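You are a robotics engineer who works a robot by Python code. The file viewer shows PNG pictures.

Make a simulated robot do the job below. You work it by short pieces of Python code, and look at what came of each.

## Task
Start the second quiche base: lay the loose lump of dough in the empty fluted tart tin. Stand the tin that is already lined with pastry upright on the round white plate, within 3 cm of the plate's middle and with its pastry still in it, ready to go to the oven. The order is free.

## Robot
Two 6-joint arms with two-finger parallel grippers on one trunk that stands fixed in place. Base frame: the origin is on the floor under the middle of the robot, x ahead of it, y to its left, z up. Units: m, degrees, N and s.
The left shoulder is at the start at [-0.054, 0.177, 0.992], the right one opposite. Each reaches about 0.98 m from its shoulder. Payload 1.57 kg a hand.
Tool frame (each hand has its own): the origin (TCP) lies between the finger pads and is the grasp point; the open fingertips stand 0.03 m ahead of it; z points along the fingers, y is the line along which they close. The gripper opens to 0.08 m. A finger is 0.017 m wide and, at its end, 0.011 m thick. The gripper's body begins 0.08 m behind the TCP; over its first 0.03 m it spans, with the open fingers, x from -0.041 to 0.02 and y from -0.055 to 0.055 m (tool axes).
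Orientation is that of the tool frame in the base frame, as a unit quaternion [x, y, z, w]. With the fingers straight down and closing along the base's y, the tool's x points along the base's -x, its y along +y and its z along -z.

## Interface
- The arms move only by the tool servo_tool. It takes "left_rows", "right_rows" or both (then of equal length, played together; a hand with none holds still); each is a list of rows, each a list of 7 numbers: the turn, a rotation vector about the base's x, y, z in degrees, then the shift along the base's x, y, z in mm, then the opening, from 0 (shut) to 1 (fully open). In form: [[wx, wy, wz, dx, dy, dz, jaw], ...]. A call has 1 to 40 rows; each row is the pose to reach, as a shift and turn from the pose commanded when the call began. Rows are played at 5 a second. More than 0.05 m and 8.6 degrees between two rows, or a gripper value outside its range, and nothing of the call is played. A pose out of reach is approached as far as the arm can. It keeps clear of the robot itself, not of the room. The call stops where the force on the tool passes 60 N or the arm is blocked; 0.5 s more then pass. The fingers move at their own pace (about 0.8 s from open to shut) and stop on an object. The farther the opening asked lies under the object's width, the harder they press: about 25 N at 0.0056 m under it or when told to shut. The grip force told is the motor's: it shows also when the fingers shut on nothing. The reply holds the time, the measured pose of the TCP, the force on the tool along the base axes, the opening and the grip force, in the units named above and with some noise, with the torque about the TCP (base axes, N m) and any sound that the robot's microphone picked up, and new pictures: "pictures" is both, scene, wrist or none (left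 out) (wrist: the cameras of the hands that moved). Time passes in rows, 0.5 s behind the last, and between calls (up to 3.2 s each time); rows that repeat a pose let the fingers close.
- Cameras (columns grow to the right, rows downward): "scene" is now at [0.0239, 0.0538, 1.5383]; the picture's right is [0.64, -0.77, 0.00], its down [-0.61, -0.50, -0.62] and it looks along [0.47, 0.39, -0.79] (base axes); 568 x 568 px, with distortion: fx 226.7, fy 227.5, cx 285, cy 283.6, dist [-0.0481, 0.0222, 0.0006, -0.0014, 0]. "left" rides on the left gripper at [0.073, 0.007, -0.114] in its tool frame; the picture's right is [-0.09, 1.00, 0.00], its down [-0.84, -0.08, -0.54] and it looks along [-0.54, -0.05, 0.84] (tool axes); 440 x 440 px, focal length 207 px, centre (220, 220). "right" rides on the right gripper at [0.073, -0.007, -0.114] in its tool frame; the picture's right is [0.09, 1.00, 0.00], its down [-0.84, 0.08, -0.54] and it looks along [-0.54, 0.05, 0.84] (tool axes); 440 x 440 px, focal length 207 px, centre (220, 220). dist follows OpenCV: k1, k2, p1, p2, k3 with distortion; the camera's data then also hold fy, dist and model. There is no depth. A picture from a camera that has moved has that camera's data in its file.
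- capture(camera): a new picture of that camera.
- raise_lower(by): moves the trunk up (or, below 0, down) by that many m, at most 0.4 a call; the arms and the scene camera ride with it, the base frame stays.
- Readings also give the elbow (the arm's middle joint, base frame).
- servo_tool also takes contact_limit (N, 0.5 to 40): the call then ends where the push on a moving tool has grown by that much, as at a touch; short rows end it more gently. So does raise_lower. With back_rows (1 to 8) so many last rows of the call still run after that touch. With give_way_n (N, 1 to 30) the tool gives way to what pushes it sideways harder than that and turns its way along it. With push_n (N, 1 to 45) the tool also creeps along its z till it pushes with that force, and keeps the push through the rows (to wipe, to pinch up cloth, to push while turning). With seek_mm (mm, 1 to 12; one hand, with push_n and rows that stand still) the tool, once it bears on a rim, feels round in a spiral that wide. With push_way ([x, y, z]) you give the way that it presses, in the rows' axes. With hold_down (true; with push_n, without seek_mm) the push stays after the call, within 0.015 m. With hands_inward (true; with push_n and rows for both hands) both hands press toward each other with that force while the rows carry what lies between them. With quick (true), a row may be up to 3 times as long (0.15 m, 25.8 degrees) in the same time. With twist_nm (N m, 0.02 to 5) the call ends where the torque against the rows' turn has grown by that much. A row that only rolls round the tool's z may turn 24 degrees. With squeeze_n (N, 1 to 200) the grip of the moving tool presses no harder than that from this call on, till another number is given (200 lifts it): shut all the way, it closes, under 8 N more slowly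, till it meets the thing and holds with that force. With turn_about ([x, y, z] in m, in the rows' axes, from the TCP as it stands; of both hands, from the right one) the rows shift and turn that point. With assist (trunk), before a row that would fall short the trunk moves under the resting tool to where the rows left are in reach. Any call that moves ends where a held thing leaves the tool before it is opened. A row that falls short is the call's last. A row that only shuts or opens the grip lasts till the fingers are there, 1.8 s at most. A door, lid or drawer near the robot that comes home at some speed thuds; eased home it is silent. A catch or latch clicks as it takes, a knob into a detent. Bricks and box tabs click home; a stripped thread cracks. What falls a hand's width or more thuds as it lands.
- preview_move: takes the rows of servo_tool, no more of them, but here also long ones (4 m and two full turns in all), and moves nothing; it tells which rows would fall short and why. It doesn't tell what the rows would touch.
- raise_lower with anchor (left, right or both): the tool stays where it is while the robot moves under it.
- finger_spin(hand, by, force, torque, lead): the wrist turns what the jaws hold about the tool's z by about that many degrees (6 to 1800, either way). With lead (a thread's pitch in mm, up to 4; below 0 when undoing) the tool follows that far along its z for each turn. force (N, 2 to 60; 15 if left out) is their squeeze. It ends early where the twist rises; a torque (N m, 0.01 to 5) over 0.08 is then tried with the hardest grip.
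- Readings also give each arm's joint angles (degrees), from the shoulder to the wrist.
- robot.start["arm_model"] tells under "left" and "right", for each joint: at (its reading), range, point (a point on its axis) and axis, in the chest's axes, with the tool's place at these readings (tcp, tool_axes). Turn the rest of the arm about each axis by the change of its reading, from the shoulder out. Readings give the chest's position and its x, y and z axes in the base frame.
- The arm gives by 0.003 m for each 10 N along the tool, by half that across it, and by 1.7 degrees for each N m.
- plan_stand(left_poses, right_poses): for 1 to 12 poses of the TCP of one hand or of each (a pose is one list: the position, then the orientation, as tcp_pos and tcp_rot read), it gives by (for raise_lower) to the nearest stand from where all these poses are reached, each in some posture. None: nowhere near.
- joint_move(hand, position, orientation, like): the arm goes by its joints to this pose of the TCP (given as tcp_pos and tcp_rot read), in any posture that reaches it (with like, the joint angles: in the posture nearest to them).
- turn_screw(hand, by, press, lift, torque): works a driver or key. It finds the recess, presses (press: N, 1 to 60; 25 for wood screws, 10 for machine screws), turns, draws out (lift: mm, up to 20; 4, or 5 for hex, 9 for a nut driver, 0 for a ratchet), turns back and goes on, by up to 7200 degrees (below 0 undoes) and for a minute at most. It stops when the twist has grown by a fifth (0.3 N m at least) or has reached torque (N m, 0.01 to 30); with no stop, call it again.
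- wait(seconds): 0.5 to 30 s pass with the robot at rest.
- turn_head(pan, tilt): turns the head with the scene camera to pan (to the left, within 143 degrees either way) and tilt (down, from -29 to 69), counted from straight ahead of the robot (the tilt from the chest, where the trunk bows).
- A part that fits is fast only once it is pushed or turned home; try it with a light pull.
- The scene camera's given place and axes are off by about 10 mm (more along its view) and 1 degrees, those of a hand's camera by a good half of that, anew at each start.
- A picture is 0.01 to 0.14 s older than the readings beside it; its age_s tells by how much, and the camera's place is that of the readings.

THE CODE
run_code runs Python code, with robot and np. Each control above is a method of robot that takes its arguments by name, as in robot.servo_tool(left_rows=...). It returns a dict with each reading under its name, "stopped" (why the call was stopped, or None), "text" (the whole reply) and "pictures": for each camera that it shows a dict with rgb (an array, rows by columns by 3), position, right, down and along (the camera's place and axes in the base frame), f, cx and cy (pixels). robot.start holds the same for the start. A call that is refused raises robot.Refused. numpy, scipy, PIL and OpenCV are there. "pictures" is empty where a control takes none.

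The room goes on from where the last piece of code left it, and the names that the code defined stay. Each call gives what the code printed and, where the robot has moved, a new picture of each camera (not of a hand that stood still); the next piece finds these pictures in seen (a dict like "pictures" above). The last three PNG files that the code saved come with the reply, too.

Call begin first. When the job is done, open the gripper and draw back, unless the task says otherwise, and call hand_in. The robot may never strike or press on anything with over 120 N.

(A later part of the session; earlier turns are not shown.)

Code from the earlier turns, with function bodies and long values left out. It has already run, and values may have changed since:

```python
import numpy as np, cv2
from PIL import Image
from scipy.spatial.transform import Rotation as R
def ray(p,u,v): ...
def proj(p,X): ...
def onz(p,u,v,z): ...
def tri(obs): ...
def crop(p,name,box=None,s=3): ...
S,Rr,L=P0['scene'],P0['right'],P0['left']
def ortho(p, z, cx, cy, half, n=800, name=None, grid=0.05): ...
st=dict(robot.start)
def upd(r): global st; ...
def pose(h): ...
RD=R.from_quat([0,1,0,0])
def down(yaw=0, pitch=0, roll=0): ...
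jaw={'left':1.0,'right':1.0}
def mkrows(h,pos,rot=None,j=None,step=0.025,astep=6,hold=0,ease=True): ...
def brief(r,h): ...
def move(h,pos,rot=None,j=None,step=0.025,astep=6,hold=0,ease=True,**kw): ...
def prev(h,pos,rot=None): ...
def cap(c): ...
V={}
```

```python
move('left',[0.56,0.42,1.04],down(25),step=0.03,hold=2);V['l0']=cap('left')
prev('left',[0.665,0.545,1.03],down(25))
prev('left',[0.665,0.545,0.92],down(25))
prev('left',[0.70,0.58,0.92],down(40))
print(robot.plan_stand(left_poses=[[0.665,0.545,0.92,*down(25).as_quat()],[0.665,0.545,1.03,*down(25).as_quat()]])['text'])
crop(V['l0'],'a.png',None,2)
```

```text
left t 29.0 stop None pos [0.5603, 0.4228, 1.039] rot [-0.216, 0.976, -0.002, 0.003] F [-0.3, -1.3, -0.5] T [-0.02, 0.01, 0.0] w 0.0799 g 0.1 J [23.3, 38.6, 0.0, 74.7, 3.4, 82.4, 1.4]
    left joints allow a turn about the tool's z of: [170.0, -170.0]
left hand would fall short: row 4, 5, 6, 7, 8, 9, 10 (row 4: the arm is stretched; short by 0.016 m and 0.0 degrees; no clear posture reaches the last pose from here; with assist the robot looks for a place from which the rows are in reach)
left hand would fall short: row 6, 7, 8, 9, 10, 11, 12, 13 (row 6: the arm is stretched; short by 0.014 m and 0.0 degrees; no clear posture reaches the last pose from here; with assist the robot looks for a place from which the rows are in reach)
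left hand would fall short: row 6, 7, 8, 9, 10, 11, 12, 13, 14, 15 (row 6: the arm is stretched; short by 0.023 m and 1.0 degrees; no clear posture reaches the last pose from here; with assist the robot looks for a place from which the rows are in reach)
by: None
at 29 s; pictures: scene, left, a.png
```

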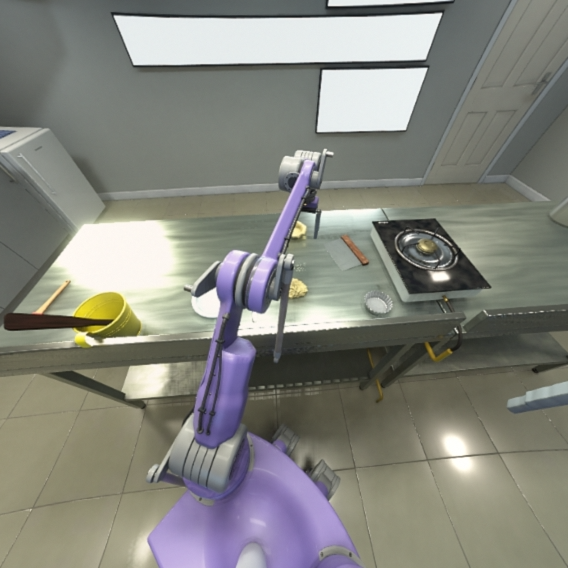

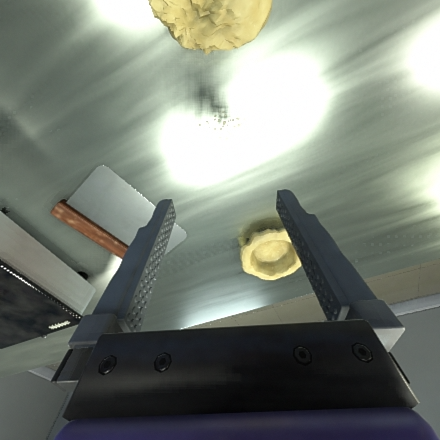

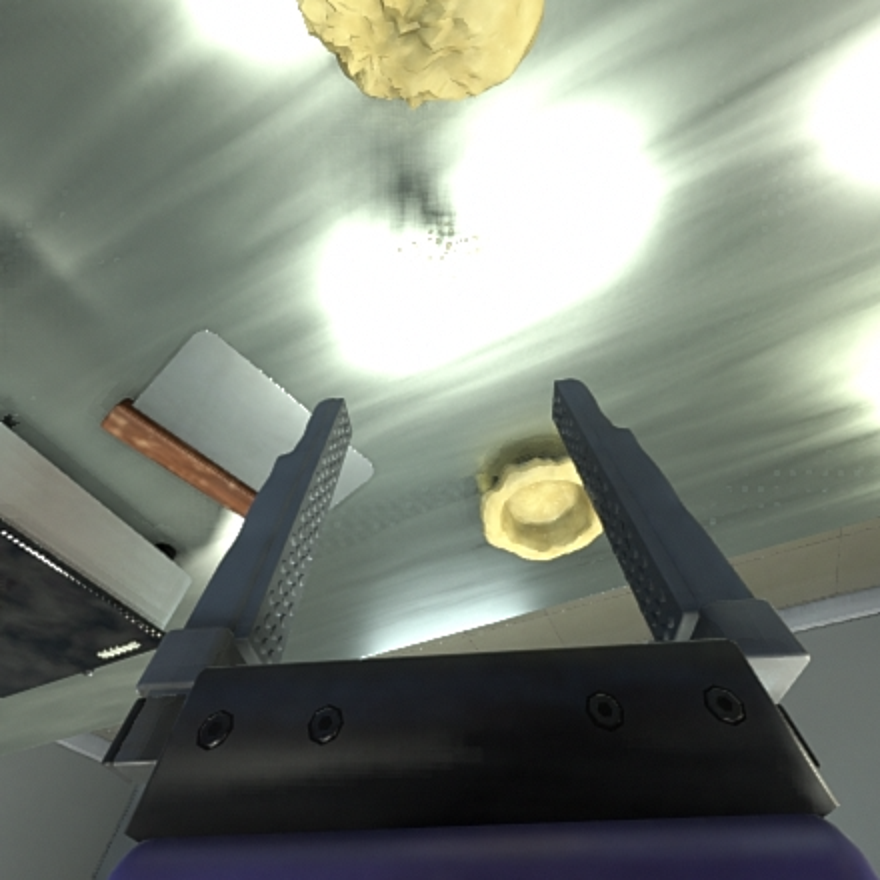

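```python
for pitch in (5,10,15,20,25,30,40,50):
    for tgt in ([0.665,0.545,0.92],[0.625,0.525,0.92]):
        q=down(27,pitch)
        a=robot.plan_stand(left_poses=[[*tgt,*q.as_quat()]])['text']
        b=robot.preview_move(left_rows=mkrows('left',tgt,q))['text']
        print(pitch,tgt,a,'|',b[:230])
```

```text
5 [0.665, 0.545, 0.92] by: None | left hand would fall short: row 7, 8, 9, 10, 11, 12, 13 (row 7: the arm is stretched; short by 0.017 m and 0.0 degrees; no clear posture reaches the last pose from here; it does with the tool turned by [14.0, -27.0, 0.0] degrees a
5 [0.625, 0.525, 0.92] by: None | left hand would fall short: row 10, 11 (row 10: the arm is stretched; short by 0.008 m and 0.0 degrees; the last pose is in reach with the trunk moved by 0.05 m; with assist the robot looks for a place from which the rows are in r
10 [0.665, 0.545, 0.92] by: None | left hand would fall short: row 8, 9, 10, 11, 12, 13 (row 8: the arm is stretched; short by 0.011 m and 0.0 degrees; the last pose is in reach with the trunk moved by 0.05 m; with assist the robot looks for a place from which the 
10 [0.625, 0.525, 0.92] by: None | every row is in reach
15 [0.665, 0.545, 0.92] by: None | left hand would fall short: row 10, 11, 12, 13 (row 10: the arm is stretched; short by 0.006 m and 0.0 degrees; the last pose is in reach with the trunk moved by 0.05 m; with assist the robot looks for a place from which the rows 
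15 [0.625, 0.525, 0.92] by: 0.0 | every row is in reach
20 [0.665, 0.545, 0.92] by: None | every row is in reach
20 [0.625, 0.525, 0.92] by: 0.0 | every row is in reach
25 [0.665, 0.545, 0.92] by: None | every row is in reach
25 [0.625, 0.525, 0.92] by: 0.0 | every row is in reach
30 [0.665, 0.545, 0.92] by: 0.0 | every row is in reach
30 [0.625, 0.525, 0.92] by: 0.0 | every row is in reach
40 [0.665, 0.545, 0.92] by: 0.0 | every row is in reach
40 [0.625, 0.525, 0.92] by: 0.0 | every row is in reach
50 [0.665, 0.545, 0.92] by: 0.0 | every row is in reach
50 [0.625, 0.525, 0.92] by: 0.0 | every row is in reach
at 29 s; pictures: scene
```

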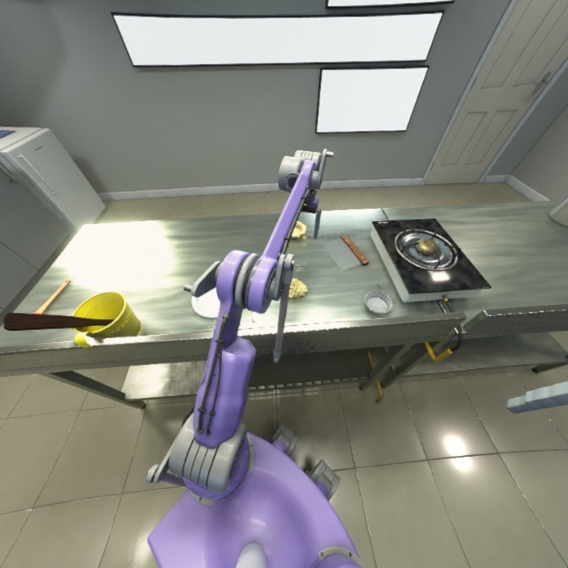

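```python
for nm,tg,q in (('l1',[0.65,0.535,1.0],down(27,30)),('l2',[0.71,0.565,1.03],down(27,38)),('l3',[0.66,0.52,1.0],R.from_euler('z',27,degrees=True)*R.from_euler('y',-30,degrees=True)*down(50))):
    t=robot.preview_move(left_rows=mkrows('left',tg,q))['text'];print(t[:200])
    if t.startswith('every'):
        move('left',tg,q,hold=2);V[nm]=cap('left')
for nm,f in (('l1','a.png'),('l2','b.png'),('l3','c.png')):
    if nm in V: crop(V[nm],f,None,2)
```

```text
every row is in reach
left t 31.3 stop None pos [0.6498, 0.5333, 1.0011] rot [-0.225, 0.939, 0.064, 0.251] F [0.0, -0.4, 0.7] T [0.02, 0.02, 0.01] w 0.0799 g 0.2 J [28.1, 42.6, 0.0, 84.6, 4.5, 52.8, -1.7]
    left joints allow a turn about the tool's z of: [170.0, -170.0]
left hand would fall short: row 5 (row 5: the arm is stretched; short by 0.004 m and 0.0 degrees; the last pose is in reach with the trunk moved by 0.05 m; with assist the robot looks for a place from
every row is in reach
left t 34.4 stop None pos [0.6606, 0.5191, 1.0012] rot [-0.6, 0.756, -0.052, 0.255] F [-0.2, -0.8, 0.3] T [-0.01, -0.02, -0.01] w 0.0799 g 0.1 J [26.7, 43.6, 0.0, 83.6, 3.7, 52.6, 50.1]
    left joints allow a turn about the tool's z of: [220.0, -120.0]
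at 34 s; pictures: scene, left, a.png, c.png
```

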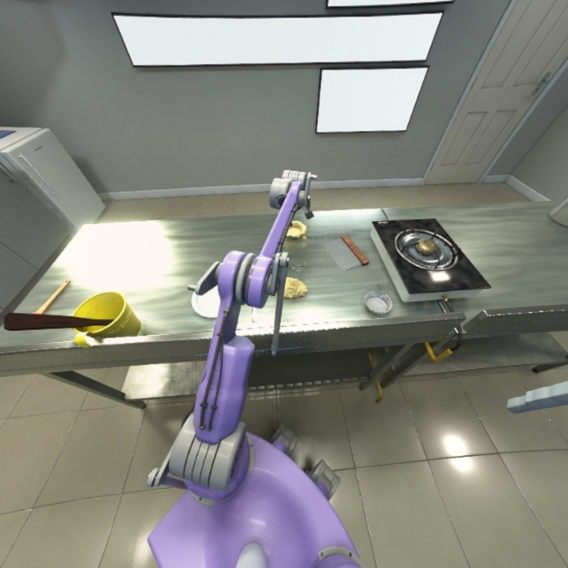

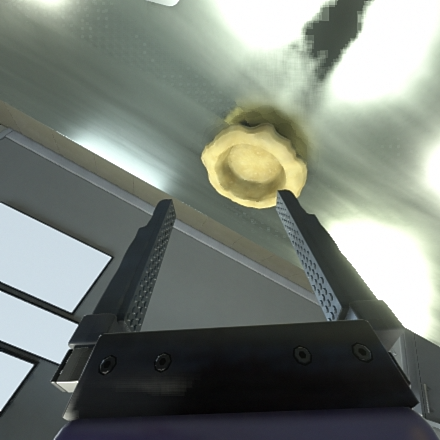

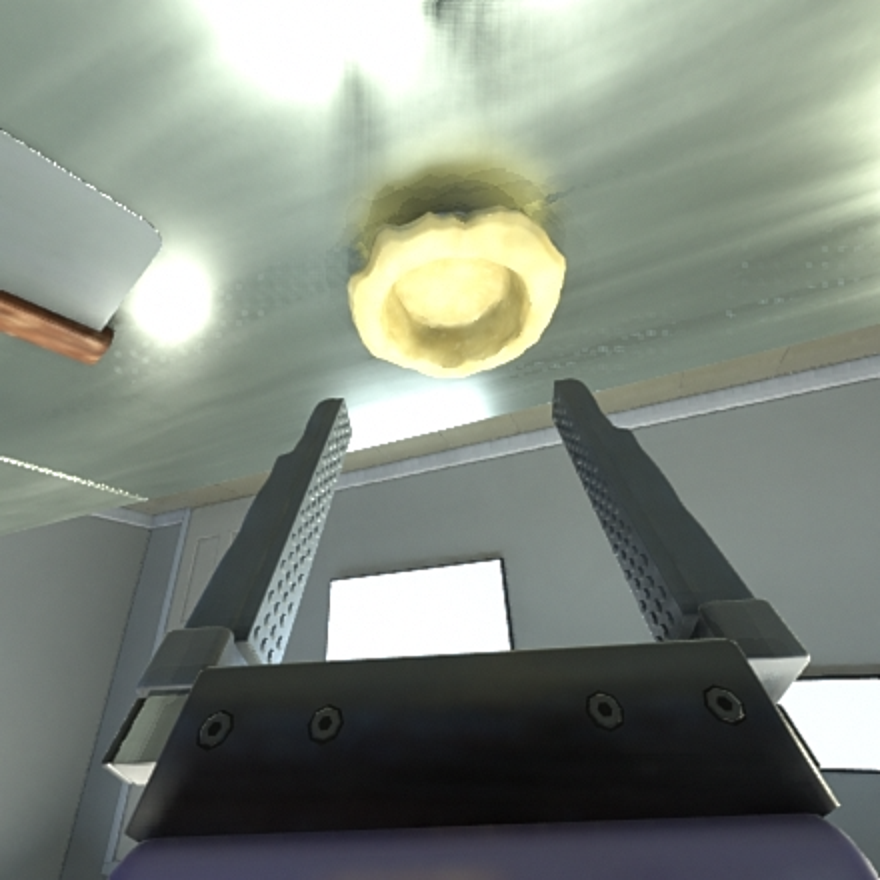

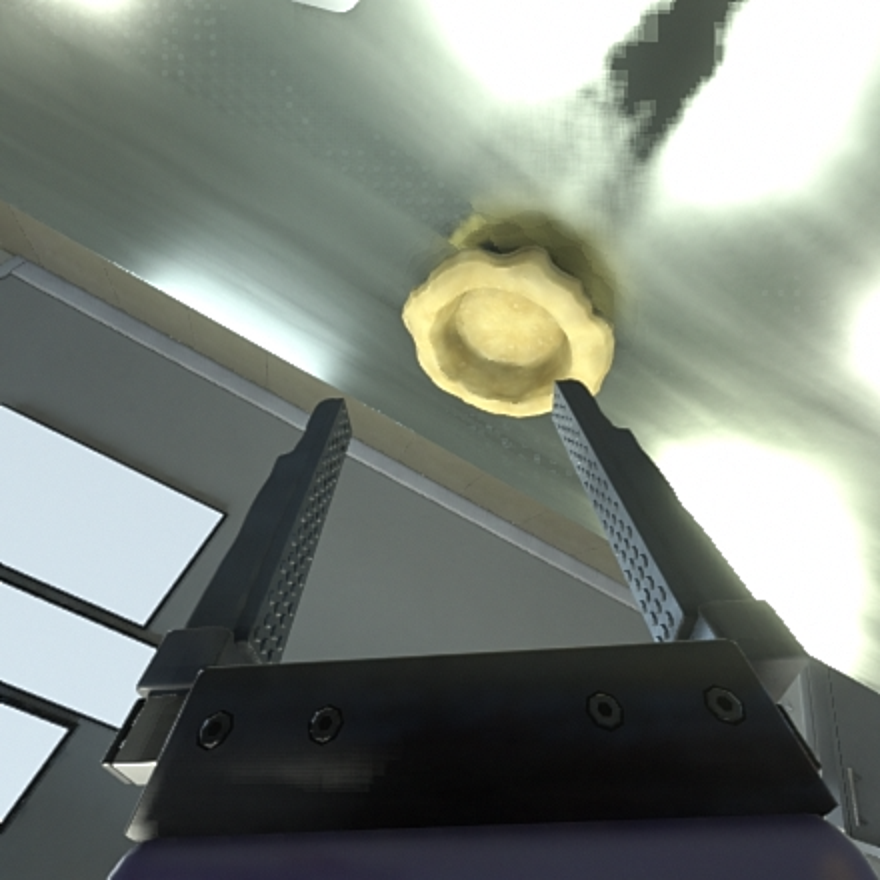

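```python
move('left',[0.585,0.50,0.99],down(27,30),hold=1)
move('left',[0.585,0.50,0.955],down(27,15),hold=2);V['l4']=cap('left')
move('left',[0.60,0.44,0.965],down(60,12),hold=2);V['l5']=cap('left')
tg=[0.55,0.55,0.965];q=down(-5,12)
move('left',[0.55,0.48,0.99],down(27,12))
move('left',tg,q,hold=2);V['l6']=cap('left')
for nm,f in (('l4','a.png'),('l5','b.png'),('l6','c.png')):
    crop(V[nm],f,(110,110,330,330),4)
```

```text
left t 37.3 stop None pos [0.5849, 0.4999, 0.9896] rot [-0.228, 0.939, 0.06, 0.249] F [-0.5, -0.1, 0.3] T [0.03, 0.03, 0.0] w 0.0799 g 0.2 J [28.2, 28.6, 0.0, 97.0, 4.6, 53.2, -1.4]
    left joints allow a turn about the tool's z of: [170.0, -170.0]
left t 38.6 stop None pos [0.5844, 0.5014, 0.9538] rot [-0.231, 0.964, 0.033, 0.128] F [-0.2, -0.2, 0.4] T [0.0, -0.02, 0.0] w 0.0799 g 0.1 J [28.1, 38.6, 0.0, 92.3, 4.0, 67.6, -1.6]
    left joints allow a turn about the tool's z of: [170.0, -170.0]
left t 40.9 stop None pos [0.6012, 0.4389, 0.9668] rot [-0.497, 0.862, 0.049, 0.092] F [0.2, 0.5, 0.7] T [0.01, 0.0, 0.01] w 0.0799 g 0.1 J [20.6, 40.3, 0.0, 87.3, -4.5, 73.0, 40.7]
    left joints allow a turn about the tool's z of: [210.0, -130.0]
left t 43.2 stop None pos [0.5502, 0.4802, 0.9887] rot [-0.235, 0.966, 0.027, 0.102] F [1.1, 0.7, -0.1] T [-0.01, -0.01, -0.02] w 0.0799 g 0.1 J [28.0, 31.8, 0.0, 90.5, 3.9, 70.7, -1.0]
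    left joints allow a turn about the tool's z of: [170.0, -170.0]
left t 45.5 stop None pos [0.5498, 0.5499, 0.9656] rot [0.044, 0.994, -0.004, 0.102] F [0.1, 0.0, -0.1] T [0.02, -0.01, 0.03] w 0.0799 g 0.0 J [35.7, 42.2, 0.0, 88.0, 12.8, 74.6, -42.5]
    left joints allow a turn about the tool's z of: [130.0, -210.0]
at 46 s; pictures: scene, left, a.png, b.png, c.png
```

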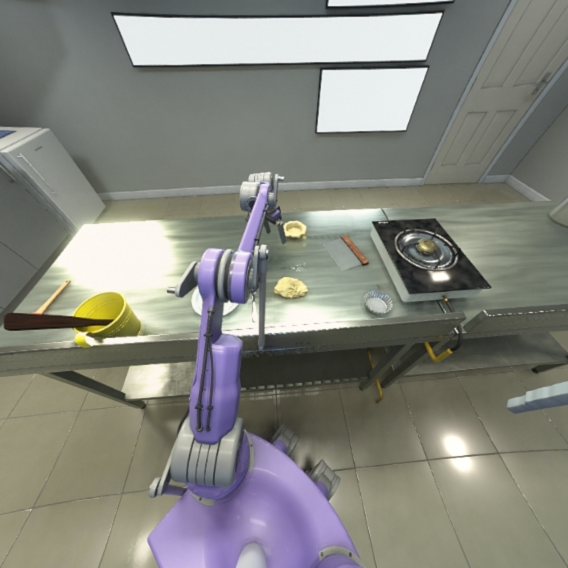

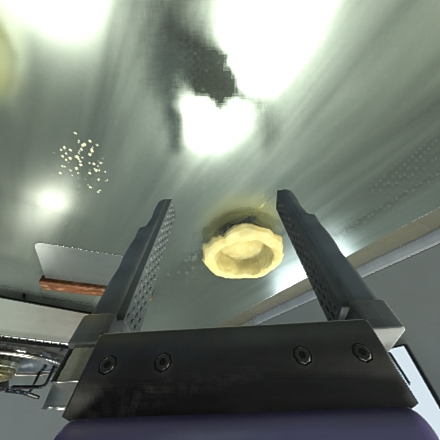

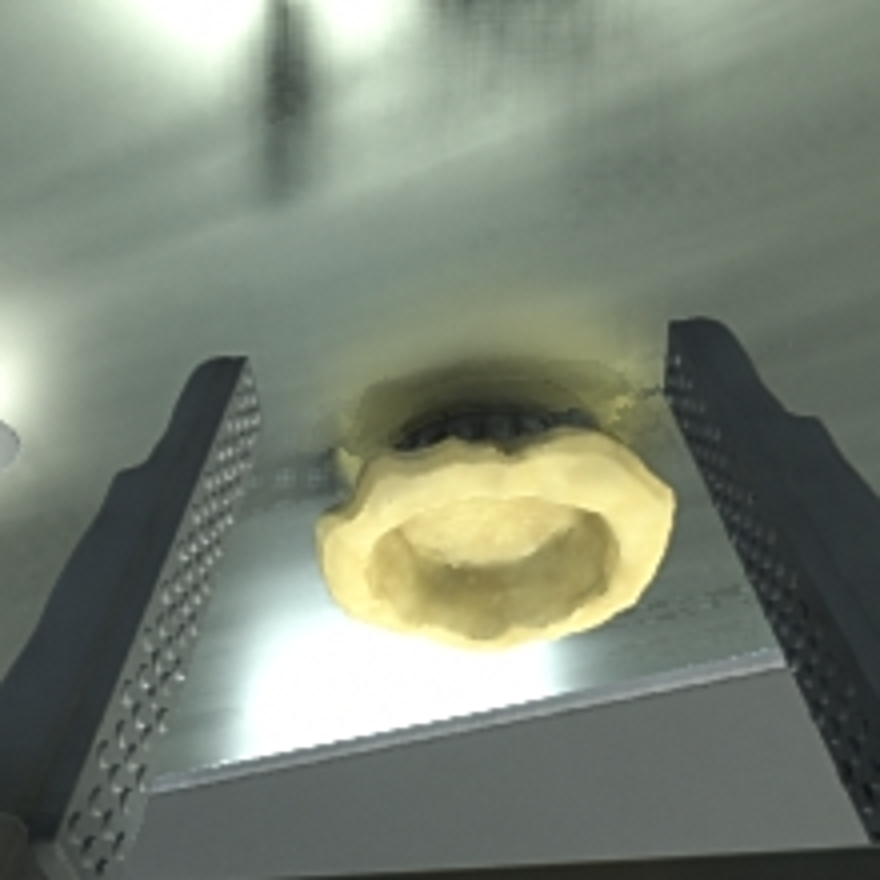

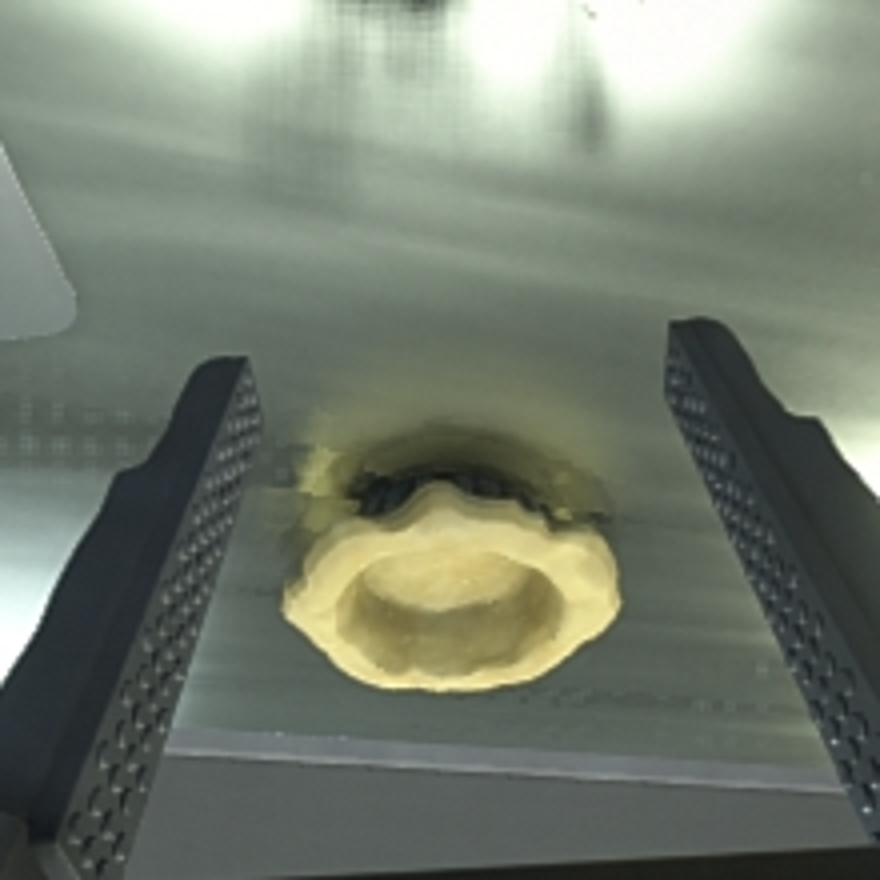

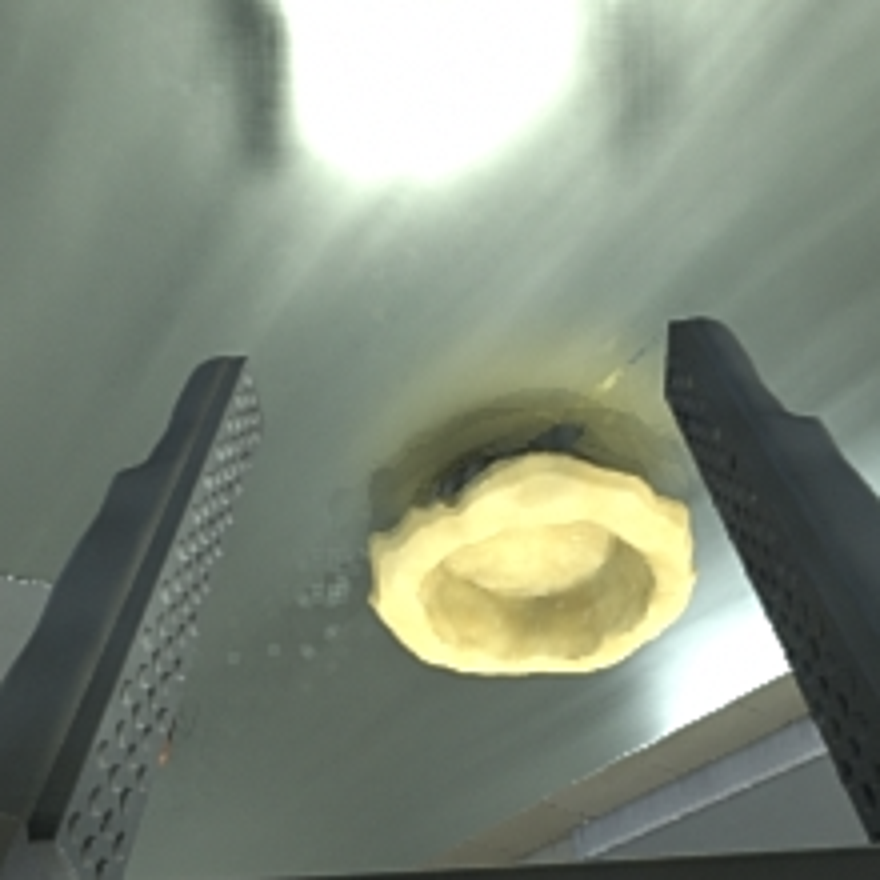

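```python
move('left',[0.50,0.53,1.05],down(27,5))
move('left',[0.27,0.56,1.04],down(27,0),hold=2,step=0.03);V['p1']=cap('left')
move('left',[0.24,0.56,1.02],down(80,0),hold=2,step=0.03);V['p2']=cap('left')
crop(V['p1'],'a.png',None,2);crop(V['p2'],'b.png',None,2)
sift=cv2.SIFT_create(contrastThreshold=0.015)
mask=np.full((440,440),255,np.uint8)
cv2.fillPoly(mask,[np.array([[0,440],[45,360],[70,310],[155,192],[182,192],[182,225],[145,320],[320,315],[270,215],[270,183],[295,183],[325,215],[395,300],[440,400],[440,440]])],0)
F={}
for k,p in V.items():
    g=cv2.cvtColor(np.asarray(p['rgb']).astype(np.uint8),cv2.COLOR_RGB2GRAY)
    g=cv2.resize(g,None,fx=2,fy=2,interpolation=cv2.INTER_CUBIC)
    kp,de=sift.detectAndCompute(g,cv2.resize(mask,None,fx=2,fy=2))
    F[k]=(np.array([(np.array(a.pt)+0.25)/2-0.5 for a in kp]),de)
M=[]
ks=list(V)
bf=cv2.BFMatcher()
for i,a in enumerate(ks):
    for b in ks[i+1:]:
        n=0
        for m,m2 in bf.knnMatch(F[a][1],F[b][1],k=2):
            if m.distance<0.75*m2.distance:
                pa,pb=F[a][0][m.queryIdx],F[b][0][m.trainIdx]
                X,e=tri([(V[a],*pa),(V[b],*pb)])
                if max(e)<0.004 and 0.87<X[2]<1.0 and np.dot(X-V[a]['position'],V[a]['along'])>0.05:
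                    M.append((a,pa,b,pb,X));n+=1
        if n>2: print(a,b,n,end='; ')
print(len(M))
```

```text
left t 47.7 stop None pos [0.5007, 0.5329, 1.0487] rot [-0.231, 0.972, 0.01, 0.045] F [0.9, 0.1, -0.1] T [-0.01, 0.0, 0.01] w 0.0799 g 0.0 J [35.1, 33.9, 0.0, 78.4, 5.6, 78.2, -8.7]
    left joints allow a turn about the tool's z of: [160.0, -180.0]
left t 50.5 stop None pos [0.2688, 0.557, 1.041] rot [-0.234, 0.972, 0.001, -0.002] F [0.6, 0.3, -0.8] T [0.03, 0.01, -0.01] w 0.0799 g 0.0 J [53.4, 9.9, 0.0, 94.8, 6.4, 85.3, -26.7]
    left joints allow a turn about the tool's z of: [140.0, -190.0]
left t 53.8 stop None pos [0.2402, 0.5613, 1.0208] rot [-0.643, 0.766, 0.0, -0.001] F [0.6, 1.0, 0.2] T [0.01, 0.01, -0.02] w 0.0799 g 0.2 J [56.3, 8.3, 0.0, 99.6, 6.8, 85.6, 23.4]
    left joints allow a turn about the tool's z of: [190.0, -140.0]
d1 d2 27; d1 d3 19; d1 d4 36; d1 d0 39; d1 l0 5; d1 p1 20; d2 d3 81; d2 d4 102; d2 d0 5; d2 e0 23; d2 l0 23; d2 l4 5; d2 l5 8; d2 l6 6; d2 p1 13; d3 d4 36; d3 d0 11; d3 e0 6; d3 l0 9; d3 l1 4; d3 l4 13; d3 l5 23; d3 p1 11; d3 p2 6; d4 d0 5; d4 e0 17; d4 l0 5; d4 l1 3; d4 l4 3; d4 l5 10; d4 p1 12; d0 e2 4; d0 l0 3; d0 l4 6; d0 p1 25; e0 e1 5; e0 l0 21; e0 l4 7; e0 p1 4; e1 e2 17; l0 l1 6; l0 l3 18; l0 l4 10; l0 l5 7; l0 l6 7; l1 l3 7; l1 l4 16; l1 l5 9; l1 l6 10; l3 l4 5; l3 l5 12; l4 l5 13; l4 l6 5; l4 p1 5; p1 p2 14; 869
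at 54 s; pictures: scene, left, a.png, b.png
```

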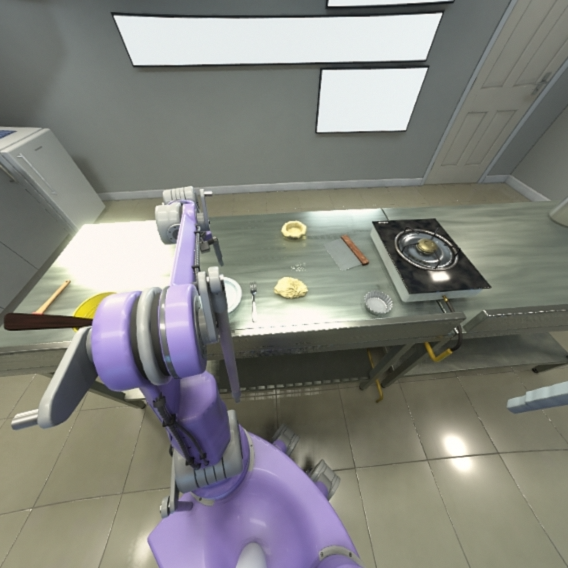

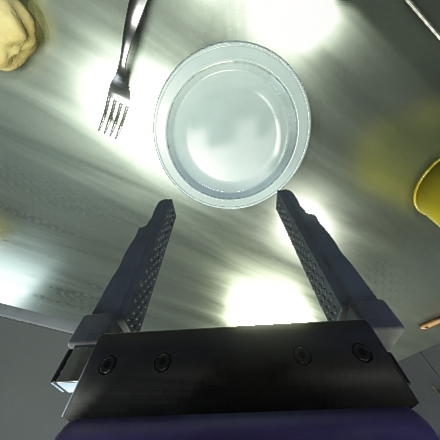

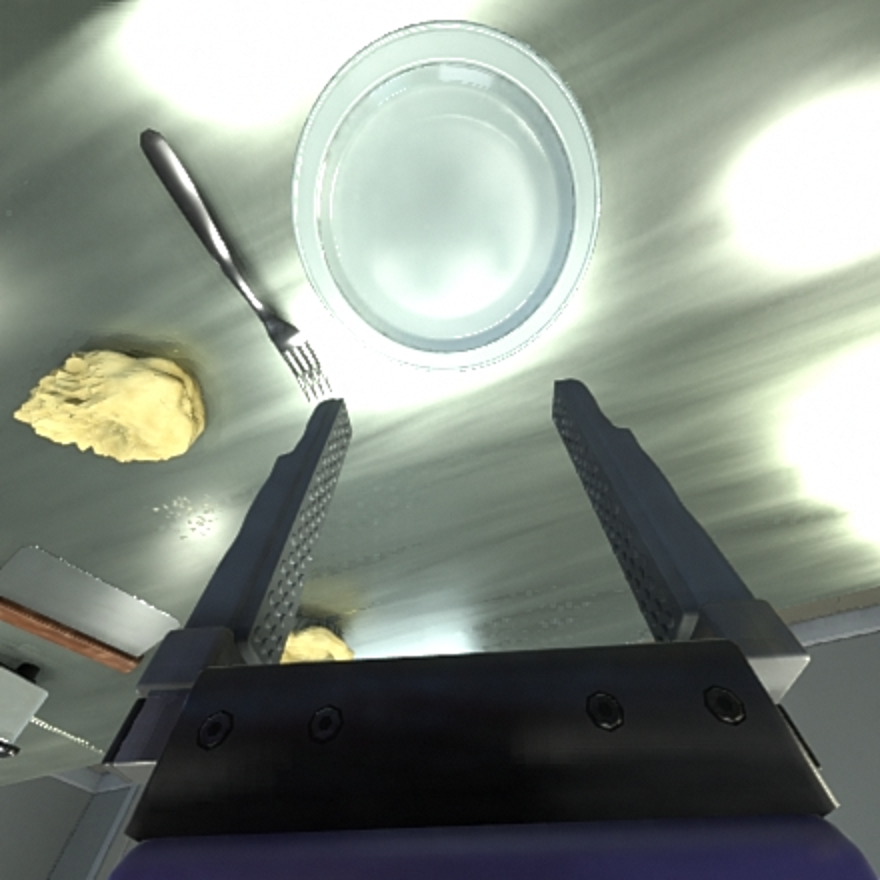

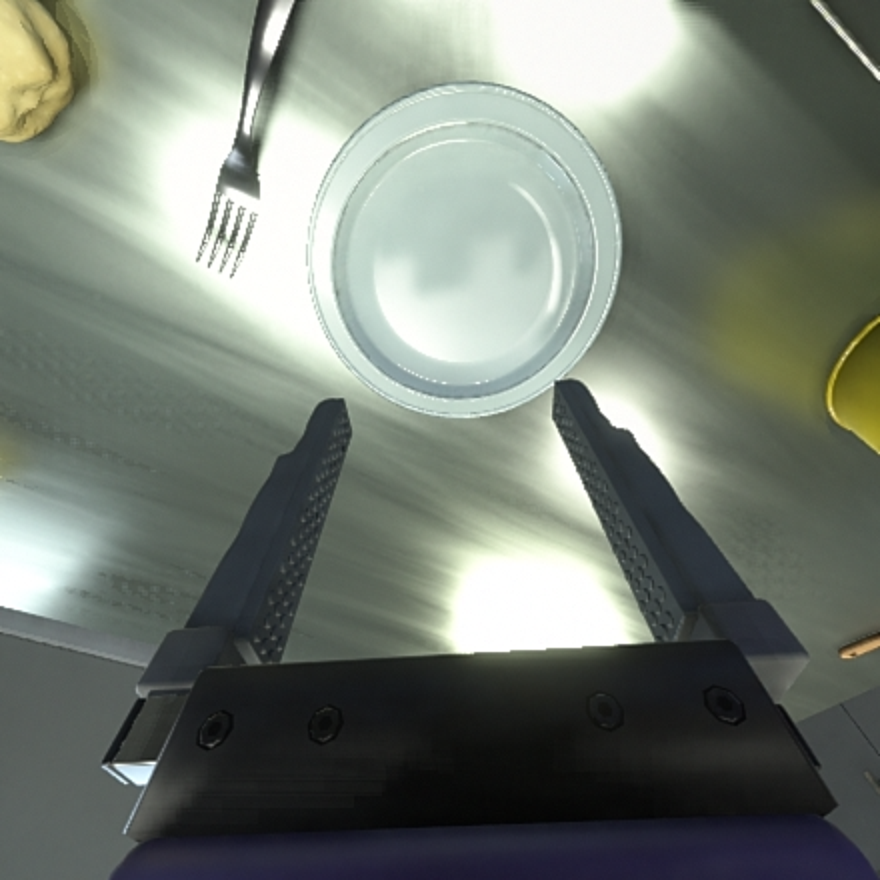

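```python
from scipy.optimize import least_squares
def corr(p,x):
    Rm=np.stack([p['right'],p['down'],p['along']],1)
    Rm=R.from_matrix(Rm).as_matrix()
    q=dict(p);q['position']=np.array(p['position'])+Rm@x[3:6]
    R2=Rm@R.from_rotvec(x[:3]).as_matrix()
    q['right'],q['down'],q['along']=R2[:,0],R2[:,1],R2[:,2]
    return q
A_=[m[0] for m in M];B_=[m[2] for m in M]
PA=np.array([m[1] for m in M]);PB=np.array([m[3] for m in M])
def rays(C,names,P):
    o=np.array([C[k]['position'] for k in names]);Rm=np.array([np.stack([C[k]['right'],C[k]['down'],C[k]['along']],1) for k in names])
    c=np.c_[(P-219.5)/206.9,np.ones(len(P))]
    d=np.einsum('nij,nj->ni',Rm,c);return o,d/np.linalg.norm(d,axis=1)[:,None]
def epi(x,pts=False):
    C={k:corr(V[k],x) for k in ks}
    o1,d1=rays(C,A_,PA);o2,d2=rays(C,B_,PB)
    n=np.cross(d1,d2);nn=np.linalg.norm(n,axis=1);b=o2-o1
    e=(b*n).sum(1)/nn
    t1=(np.cross(b,d2)*n).sum(1)/nn**2;t2=(np.cross(b,d1)*n).sum(1)/nn**2
    if pts: return (o1+d1*t1[:,None]+o2+d2*t2[:,None])/2,e/np.hypot(t1,t2)*207,nn
    return e/np.hypot(t1,t2)*207
def res(x): return np.r_[epi(x),x[:3]/0.01*0.5,x[3:]/0.005*0.5]
print(np.median(np.abs(epi(np.zeros(6)))))
s=least_squares(res,np.zeros(6),loss='soft_l1',f_scale=0.3,x_scale=0.01)
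xc=s.x;print(np.degrees(xc[:3]),xc[3:]*1000,np.median(np.abs(epi(xc))))
print(np.sqrt(np.diag(np.linalg.inv(s.jac.T@s.jac)))*0.3)
X,e,nn=epi(xc,True)
ok=(np.abs(e)<0.6)&(nn>0.25)
for nm,c,r in (('crumbs',[0.51,0.40],0.04),('dough',[0.41,0.36],0.06),('lined',[0.665,0.545],0.06),('empty',[0.545,0.085],0.05),('plate',[0.23,0.54],0.09),('tines',[0.345,0.48],0.02)):
    sel=ok&(np.linalg.norm(X[:,:2]-c,axis=1)<r)
    if sel.sum(): print(nm,sel.sum(),np.percentile(X[sel,2],[5,25,50,75,95]).round(4))
# finger tips in tool frame
Lc=corr(V['p2'],xc);p_,q_=pose('left')
for yy in (-0.04,0.04):
    for xx in (-0.006,0.006):
        print(yy,xx,(proj(Lc,p_+q_.apply([xx,yy,0.03]))*2).round(1),(proj(V['p2'],p_+q_.apply([xx,yy,0.03]))*2).round(1))
```

```text
0.880493343011413
[-0.60532274  0.40736468  0.00742917] [-4.99589539 -4.39155347 -4.96915453] 0.3482253704932979
[0.00066383 0.00039373 0.00033023 0.00011629 0.00032633 0.00032803]
crumbs 13 [0.8738 0.8748 0.8758 0.8774 0.9078]
dough 146 [0.8927 0.9    0.9033 0.9062 0.911 ]
lined 46 [0.8796 0.8883 0.898  0.9035 0.9079]
plate 3 [0.8852 0.8871 0.8894 0.8894 0.8894]
-0.04 -0.006 [[352.1 425.7]] [[340.1 418.7]]
-0.04 0.006 [[345.8 399.8]] [[333.1 391.7]]
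0.04 -0.006 [[548.4 409.9]] [[542.1 402.2]]
0.04 0.006 [[550.2 382.9]] [[543.4 373.8]]
at 54 s; pictures: none, as the robot has not moved
```

```python
def cc(p):
    q=corr(p,xc);q['cx']=219.5;q['cy']=219.5;return q
C={k:cc(V[k]) for k in V}
def ymask(p):
    im=np.asarray(p['rgb']).astype(float)
    r,g,b=im[...,0],im[...,1],im[...,2]
    m=((r-b>38)&(r>g-2)&(r>110)).astype(np.uint8)
    m=cv2.morphologyEx(m,cv2.MORPH_CLOSE,np.ones((3,3),np.uint8))
    cs,_=cv2.findContours(m,cv2.RETR_EXTERNAL,cv2.CHAIN_APPROX_NONE)
    m=np.zeros_like(m);cv2.drawContours(m,cs,-1,1,-1)
    return m
def carve(names,c,half,z0,z1,res=0.001):
    g=np.arange(-half,half,res);zs=np.arange(z0,z1,res)
    G=np.stack(np.meshgrid(c[0]+g,c[1]+g,zs,indexing='ij'),-1);P=G.reshape(-1,3)
    keep=np.ones(len(P),bool)
    for k in names:
        p=C[k];m=ymask(p)|(mask==0)
        D=P-p['position'];z=D@p['along'];u=np.round(D@p['right']/z*206.9+219.5).astype(int);v=np.round(D@p['down']/z*206.9+219.5).astype(int)
        ins=(u>=0)&(u<440)&(v>=0)&(v<440)
        keep[ins]&=m[v[ins],u[ins]]>0
    return G,keep.reshape(G.shape[:3])
G,K=carve(['d0','d1','d2','d3','d4','e0','l0','p1','p2'],[0.41,0.365],0.075,0.874,0.93)
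Pd=G[K]
for a in range(-90,10,5):
    t=np.array([np.cos(np.radians(a)),np.sin(np.radians(a))]);n=np.array([-t[1],t[0]])
    s=Pd[:,:2]@n;l=Pd[:,:2]@t
    print(a,'width',round(s.max()-s.min(),4),'len',round(l.max()-l.min(),4))
print(Pd.mean(0),Pd[:,2].max(),len(Pd))
import matplotlib;matplotlib.use('Agg');import matplotlib.pyplot as plt
fig,ax=plt.subplots(2,2,figsize=(12,11))
H=np.where(K,G[...,2],0).max(2);H[H==0]=np.nan
im=ax[0,0].pcolormesh(G[:,:,0,0],G[:,:,0,1],H);plt.colorbar(im);ax[0,0].set_aspect('equal');ax[0,0].grid()
X,e,nn=epi(xc,True);ok=(np.abs(e)<0.6)&(nn>0.25)
sel=ok&(np.linalg.norm(X[:,:2]-[0.41,0.365],axis=1)<0.07)
ax[0,0].scatter(X[sel,0],X[sel,1],c=X[sel,2],vmin=np.nanmin(H),vmax=np.nanmax(H),edgecolors='k')
a=-50;t=np.array([np.cos(np.radians(a)),np.sin(np.radians(a))]);n=np.array([-t[1],t[0]])
c0=np.array([0.41,0.365])
ax[0,1].scatter((Pd[::3,:2]-c0)@n,Pd[::3,2],s=1);ax[0,1].scatter((X[sel,:2]-c0)@n,X[sel,2],c='r',s=5);ax[0,1].set_aspect('equal');ax[0,1].grid()
G2,K2=carve(['l0','l1','l3','l4','l5','l6','d0','d2','d3'],[0.665,0.545],0.075,0.874,0.93)
H2=np.where(K2,G2[...,2],0).max(2);H2[H2==0]=np.nan
im=ax[1,0].pcolormesh(G2[:,:,0,0],G2[:,:,0,1],H2);plt.colorbar(im);ax[1,0].set_aspect('equal');ax[1,0].grid()
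sel=ok&(np.linalg.norm(X[:,:2]-[0.665,0.545],axis=1)<0.07)
ax[1,0].scatter(X[sel,0],X[sel,1],c=X[sel,2],vmin=np.nanmin(H2),vmax=np.nanmax(H2),edgecolors='k')
Pl=G2[K2];print(Pl.mean(0))
ax[1,1].scatter(np.linalg.norm(X[sel,:2]-Pl.mean(0)[:2],axis=1),X[sel,2]);ax[1,1].grid()
plt.tight_layout();plt.savefig('a.png',dpi=90)
```

```text
-90 width 0.098 len 0.113
-85 width 0.0948 len 0.1147
-80 width 0.0908 len 0.1157
-75 width 0.0898 len 0.1162
-70 width 0.0888 len 0.1173
-65 width 0.0874 len 0.1187
-60 width 0.0873 len 0.1192
-55 width 0.0888 len 0.1189
-50 width 0.0896 len 0.1179
-45 width 0.0905 len 0.116
-40 width 0.0915 len 0.1153
-35 width 0.0924 len 0.1144
-30 width 0.0956 len 0.1126
-25 width 0.099 len 0.1101
-20 width 0.1017 len 0.1077
-15 width 0.1045 len 0.1061
-10 width 0.1077 len 0.104
-5 width 0.1107 len 0.1014
0 width 0.113 len 0.098
5 width 0.1147 len 0.0948
[0.4191429  0.36408841 0.89851264] 0.93 341301
Traceback (most recent call last):
  File "code12", line 30, in <module>
    import matplotlib;matplotlib.use('Agg');import matplotlib.pyplot as plt
    ^^^^^^^^^^^^^^^^^
ModuleNotFoundError: No module named 'matplotlib'
at 54 s; pictures: none, as the robot has not moved
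```

```python
for z in np.arange(0.875,0.916,0.005):
    Q=Pd[np.abs(Pd[:,2]-z)<0.0006][:,:2]
    ws=[(np.ptp(Q@[-np.sin(np.radians(a)),np.cos(np.radians(a))]),a) for a in range(-90,90,3)]
    print(round(z,3),'minw %.4f at %d'%min(ws),'max %.4f at %d'%max(ws),Q.mean(0).round(4))
ims=[ortho(C[k],0.888,0.415,0.365,0.08,400,grid=0.02) for k in ('d0','d1','d2','d3','d4','p1')]
Image.fromarray(np.vstack([np.hstack(ims[:3]),np.hstack(ims[3:])])).save('a.png')
ims=[ortho(C[k],0.902,0.67,0.55,0.08,400,grid=0.02) for k in ('l0','l1','l3','l4','l5','l6')]
Image.fromarray(np.vstack([np.hstack(ims[:3]),np.hstack(ims[3:])])).save('b.png')
ims=[ortho(C[k],z,0.55,0.085,0.08,400,grid=0.02) for z in (0.875,0.90) for k in ('e0','e1','e2')]
Image.fromarray(np.vstack([np.hstack(ims[:3]),np.hstack(ims[3:])])).save('c.png')
```

```text
0.875 minw 0.0776 at -66 max 0.1150 at 30 [0.4257 0.3649]
0.88 minw 0.0808 at -66 max 0.1170 at 30 [0.4244 0.3647]
0.885 minw 0.0836 at -66 max 0.1176 at 33 [0.4233 0.3644]
0.89 minw 0.0854 at -63 max 0.1184 at 33 [0.422  0.3635]
0.895 minw 0.0849 at -63 max 0.1182 at 33 [0.4211 0.3629]
0.9 minw 0.0830 at -60 max 0.1173 at 33 [0.42   0.3628]
0.905 minw 0.0796 at -66 max 0.1146 at 33 [0.4184 0.3629]
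0.91 minw 0.0752 at -63 max 0.1085 at 30 [0.416  0.3638]
0.915 minw 0.0698 at -78 max 0.1000 at 30 [0.4136 0.3647]
at 54 s; pictures: a.png, b.png, c.png
```

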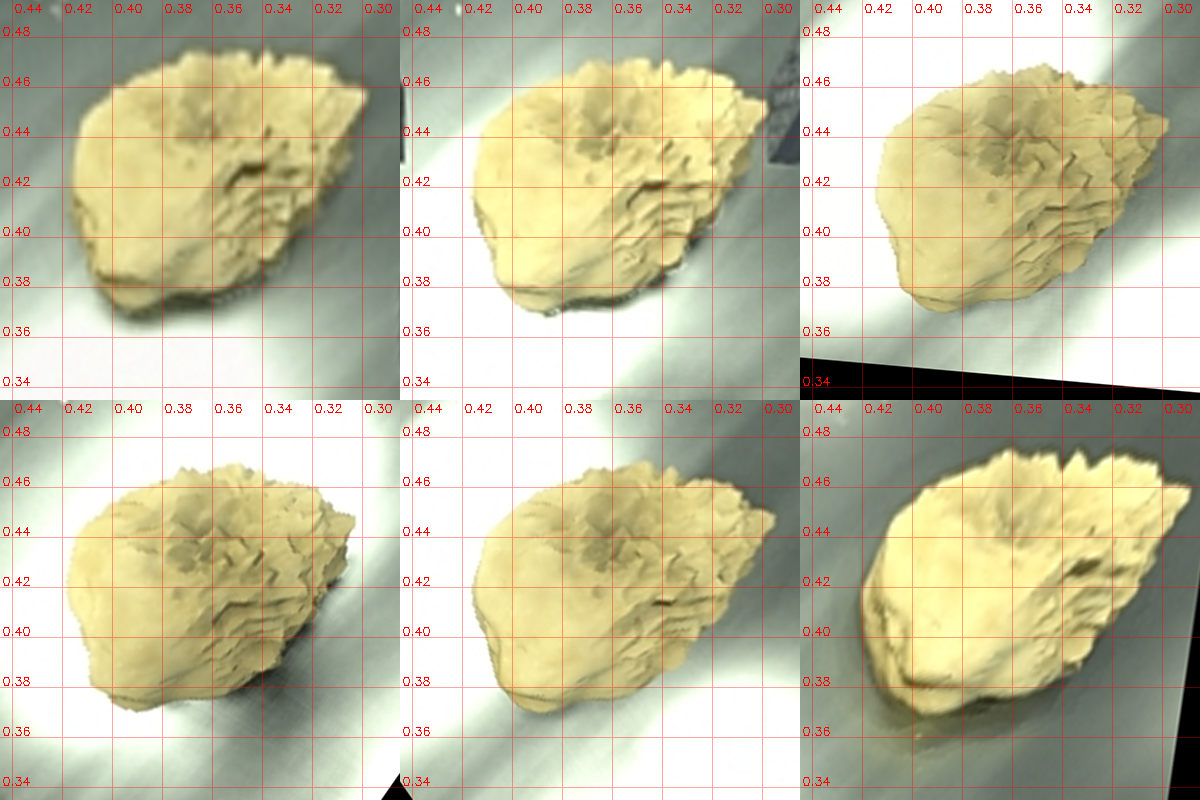

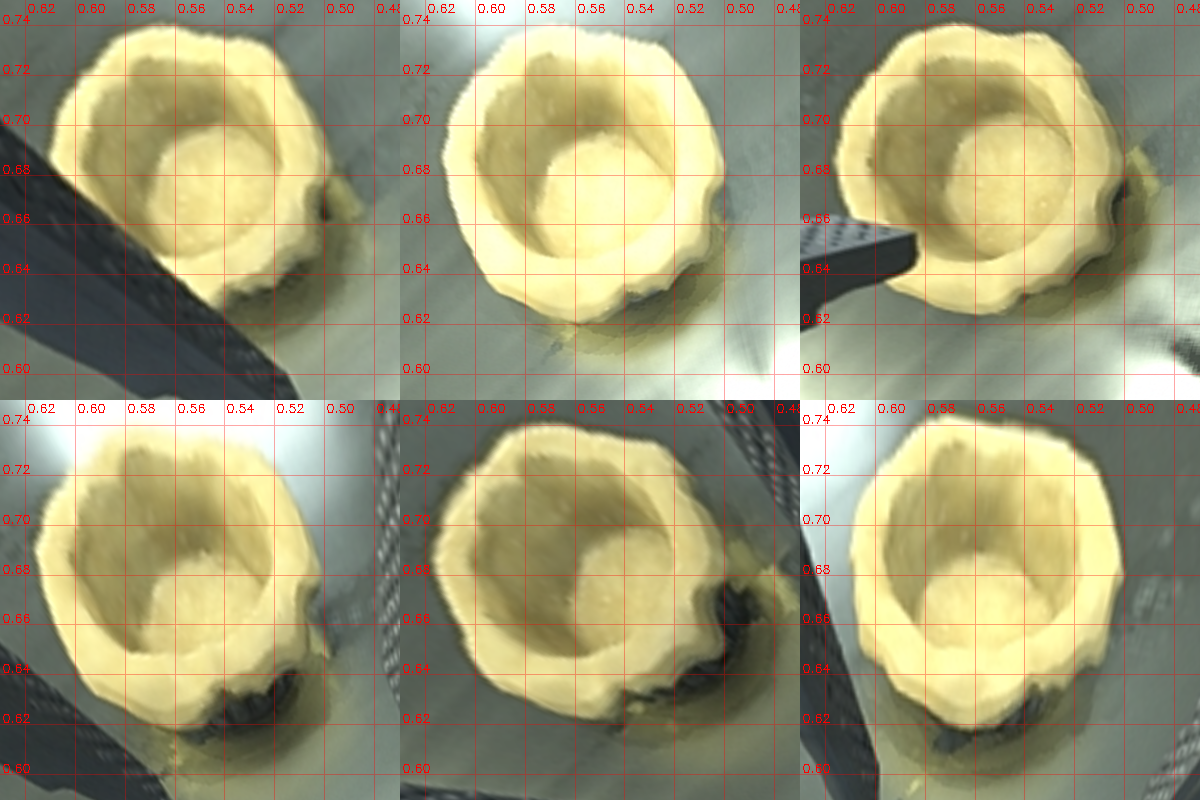

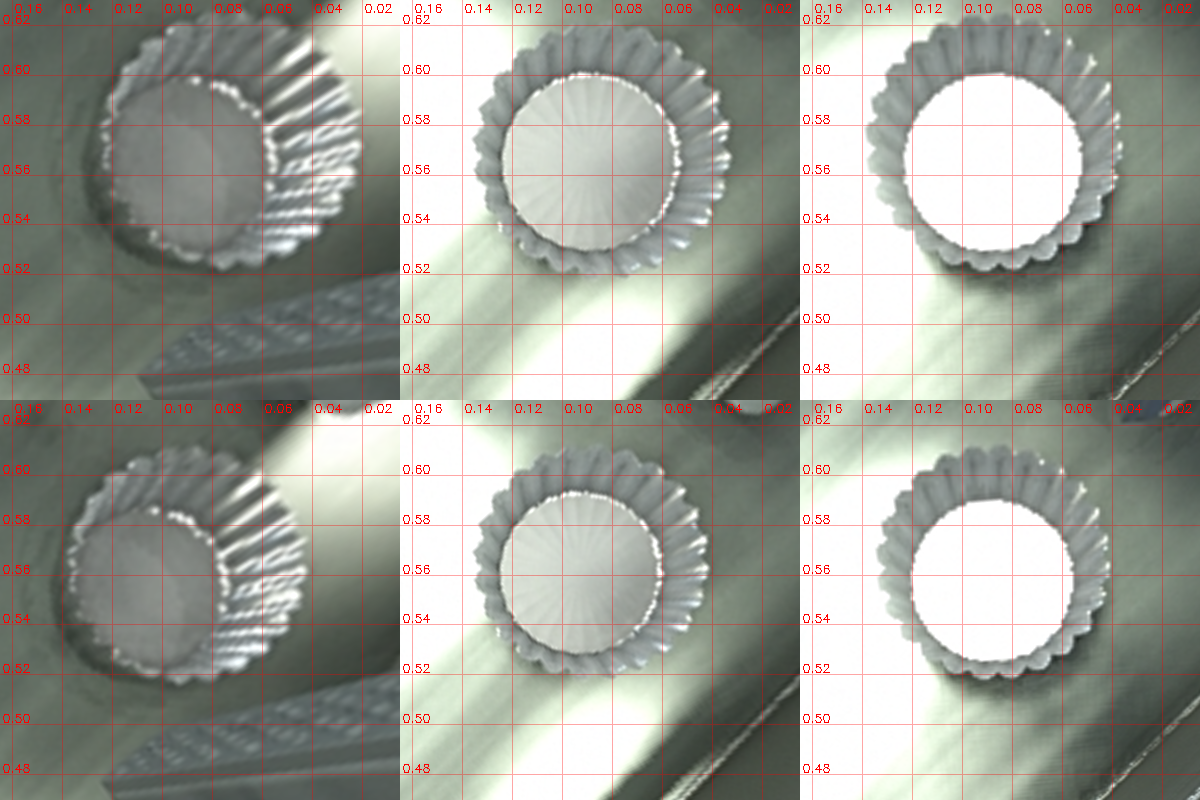

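```python
def shot(nm):
    V[nm]=cap('left');C[nm]=cc(V[nm]);return C[nm]
move('left',[0.42,0.375,1.0],down(125,0),hold=2,step=0.03);shot('d5')
move('left',[0.42,0.365,0.99],down(175,0),hold=2,step=0.03);shot('d6')
move('left',[0.42,0.365,1.0],down(60,0),step=0.03,astep=8)
move('left',[0.42,0.365,1.0],down(-40,0),step=0.03,astep=8)
move('left',[0.425,0.37,0.99],down(-130,0),hold=2,step=0.03,astep=8);shot('d7')
for nm,f in (('d5','a.png'),('d6','b.png'),('d7','c.png')):
    crop(V[nm],f,(110,30,330,250),4)
```

```text
left t 57.1 stop None pos [0.4194, 0.3746, 0.9995] rot [0.886, -0.465, 0.001, 0.0] F [1.3, 0.0, -0.8] T [0.01, 0.01, -0.02] w 0.0799 g 0.0 J [24.4, 11.0, 0.0, 98.0, 3.4, 82.5, 100.1]
    left joints allow a turn about the tool's z of: [270.0, -70.0]
left t 60.2 stop None pos [0.4207, 0.3638, 0.9899] rot [0.999, -0.041, -0.003, -0.003] F [0.3, -0.7, -0.7] T [-0.01, 0.0, 0.02] w 0.0799 g 0.1 J [23.0, 11.1, 0.0, 99.8, 2.8, 82.6, 152.2]
    left joints allow a turn about the tool's z of: [320.0, -20.0]
left t 65.0 stop None pos [0.4199, 0.3646, 0.9998] rot [-0.502, 0.865, -0.003, -0.002] F [0.3, 0.0, 0.0] T [-0.03, -0.02, -0.02] w 0.0799 g 0.1 J [23.5, 10.6, 0.0, 98.2, 3.5, 82.7, 36.5]
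    left joints allow a turn about the tool's z of: [200.0, -130.0]
left t 69.2 stop None pos [0.4204, 0.3685, 1.0002] rot [0.344, 0.939, -0.001, 0.003] F [1.0, -0.5, -0.1] T [-0.03, -0.02, 0.0] w 0.0799 g 0.2 J [23.7, 10.5, 0.0, 98.1, 3.5, 82.3, -64.2]
    left joints allow a turn about the tool's z of: [100.0, -230.0]
left t 73.2 stop None pos [0.4251, 0.3667, 0.9905] rot [0.906, 0.423, 0.001, 0.001] F [1.0, -0.5, -0.8] T [-0.04, 0.04, 0.04] w 0.0799 g 0.0 J [23.3, 11.7, 0.0, 99.6, 3.3, 82.3, -153.5]
    left joints allow a turn about the tool's z of: [10.0, -320.0]
at 73 s; pictures: scene, left, a.png, b.png, c.png
```

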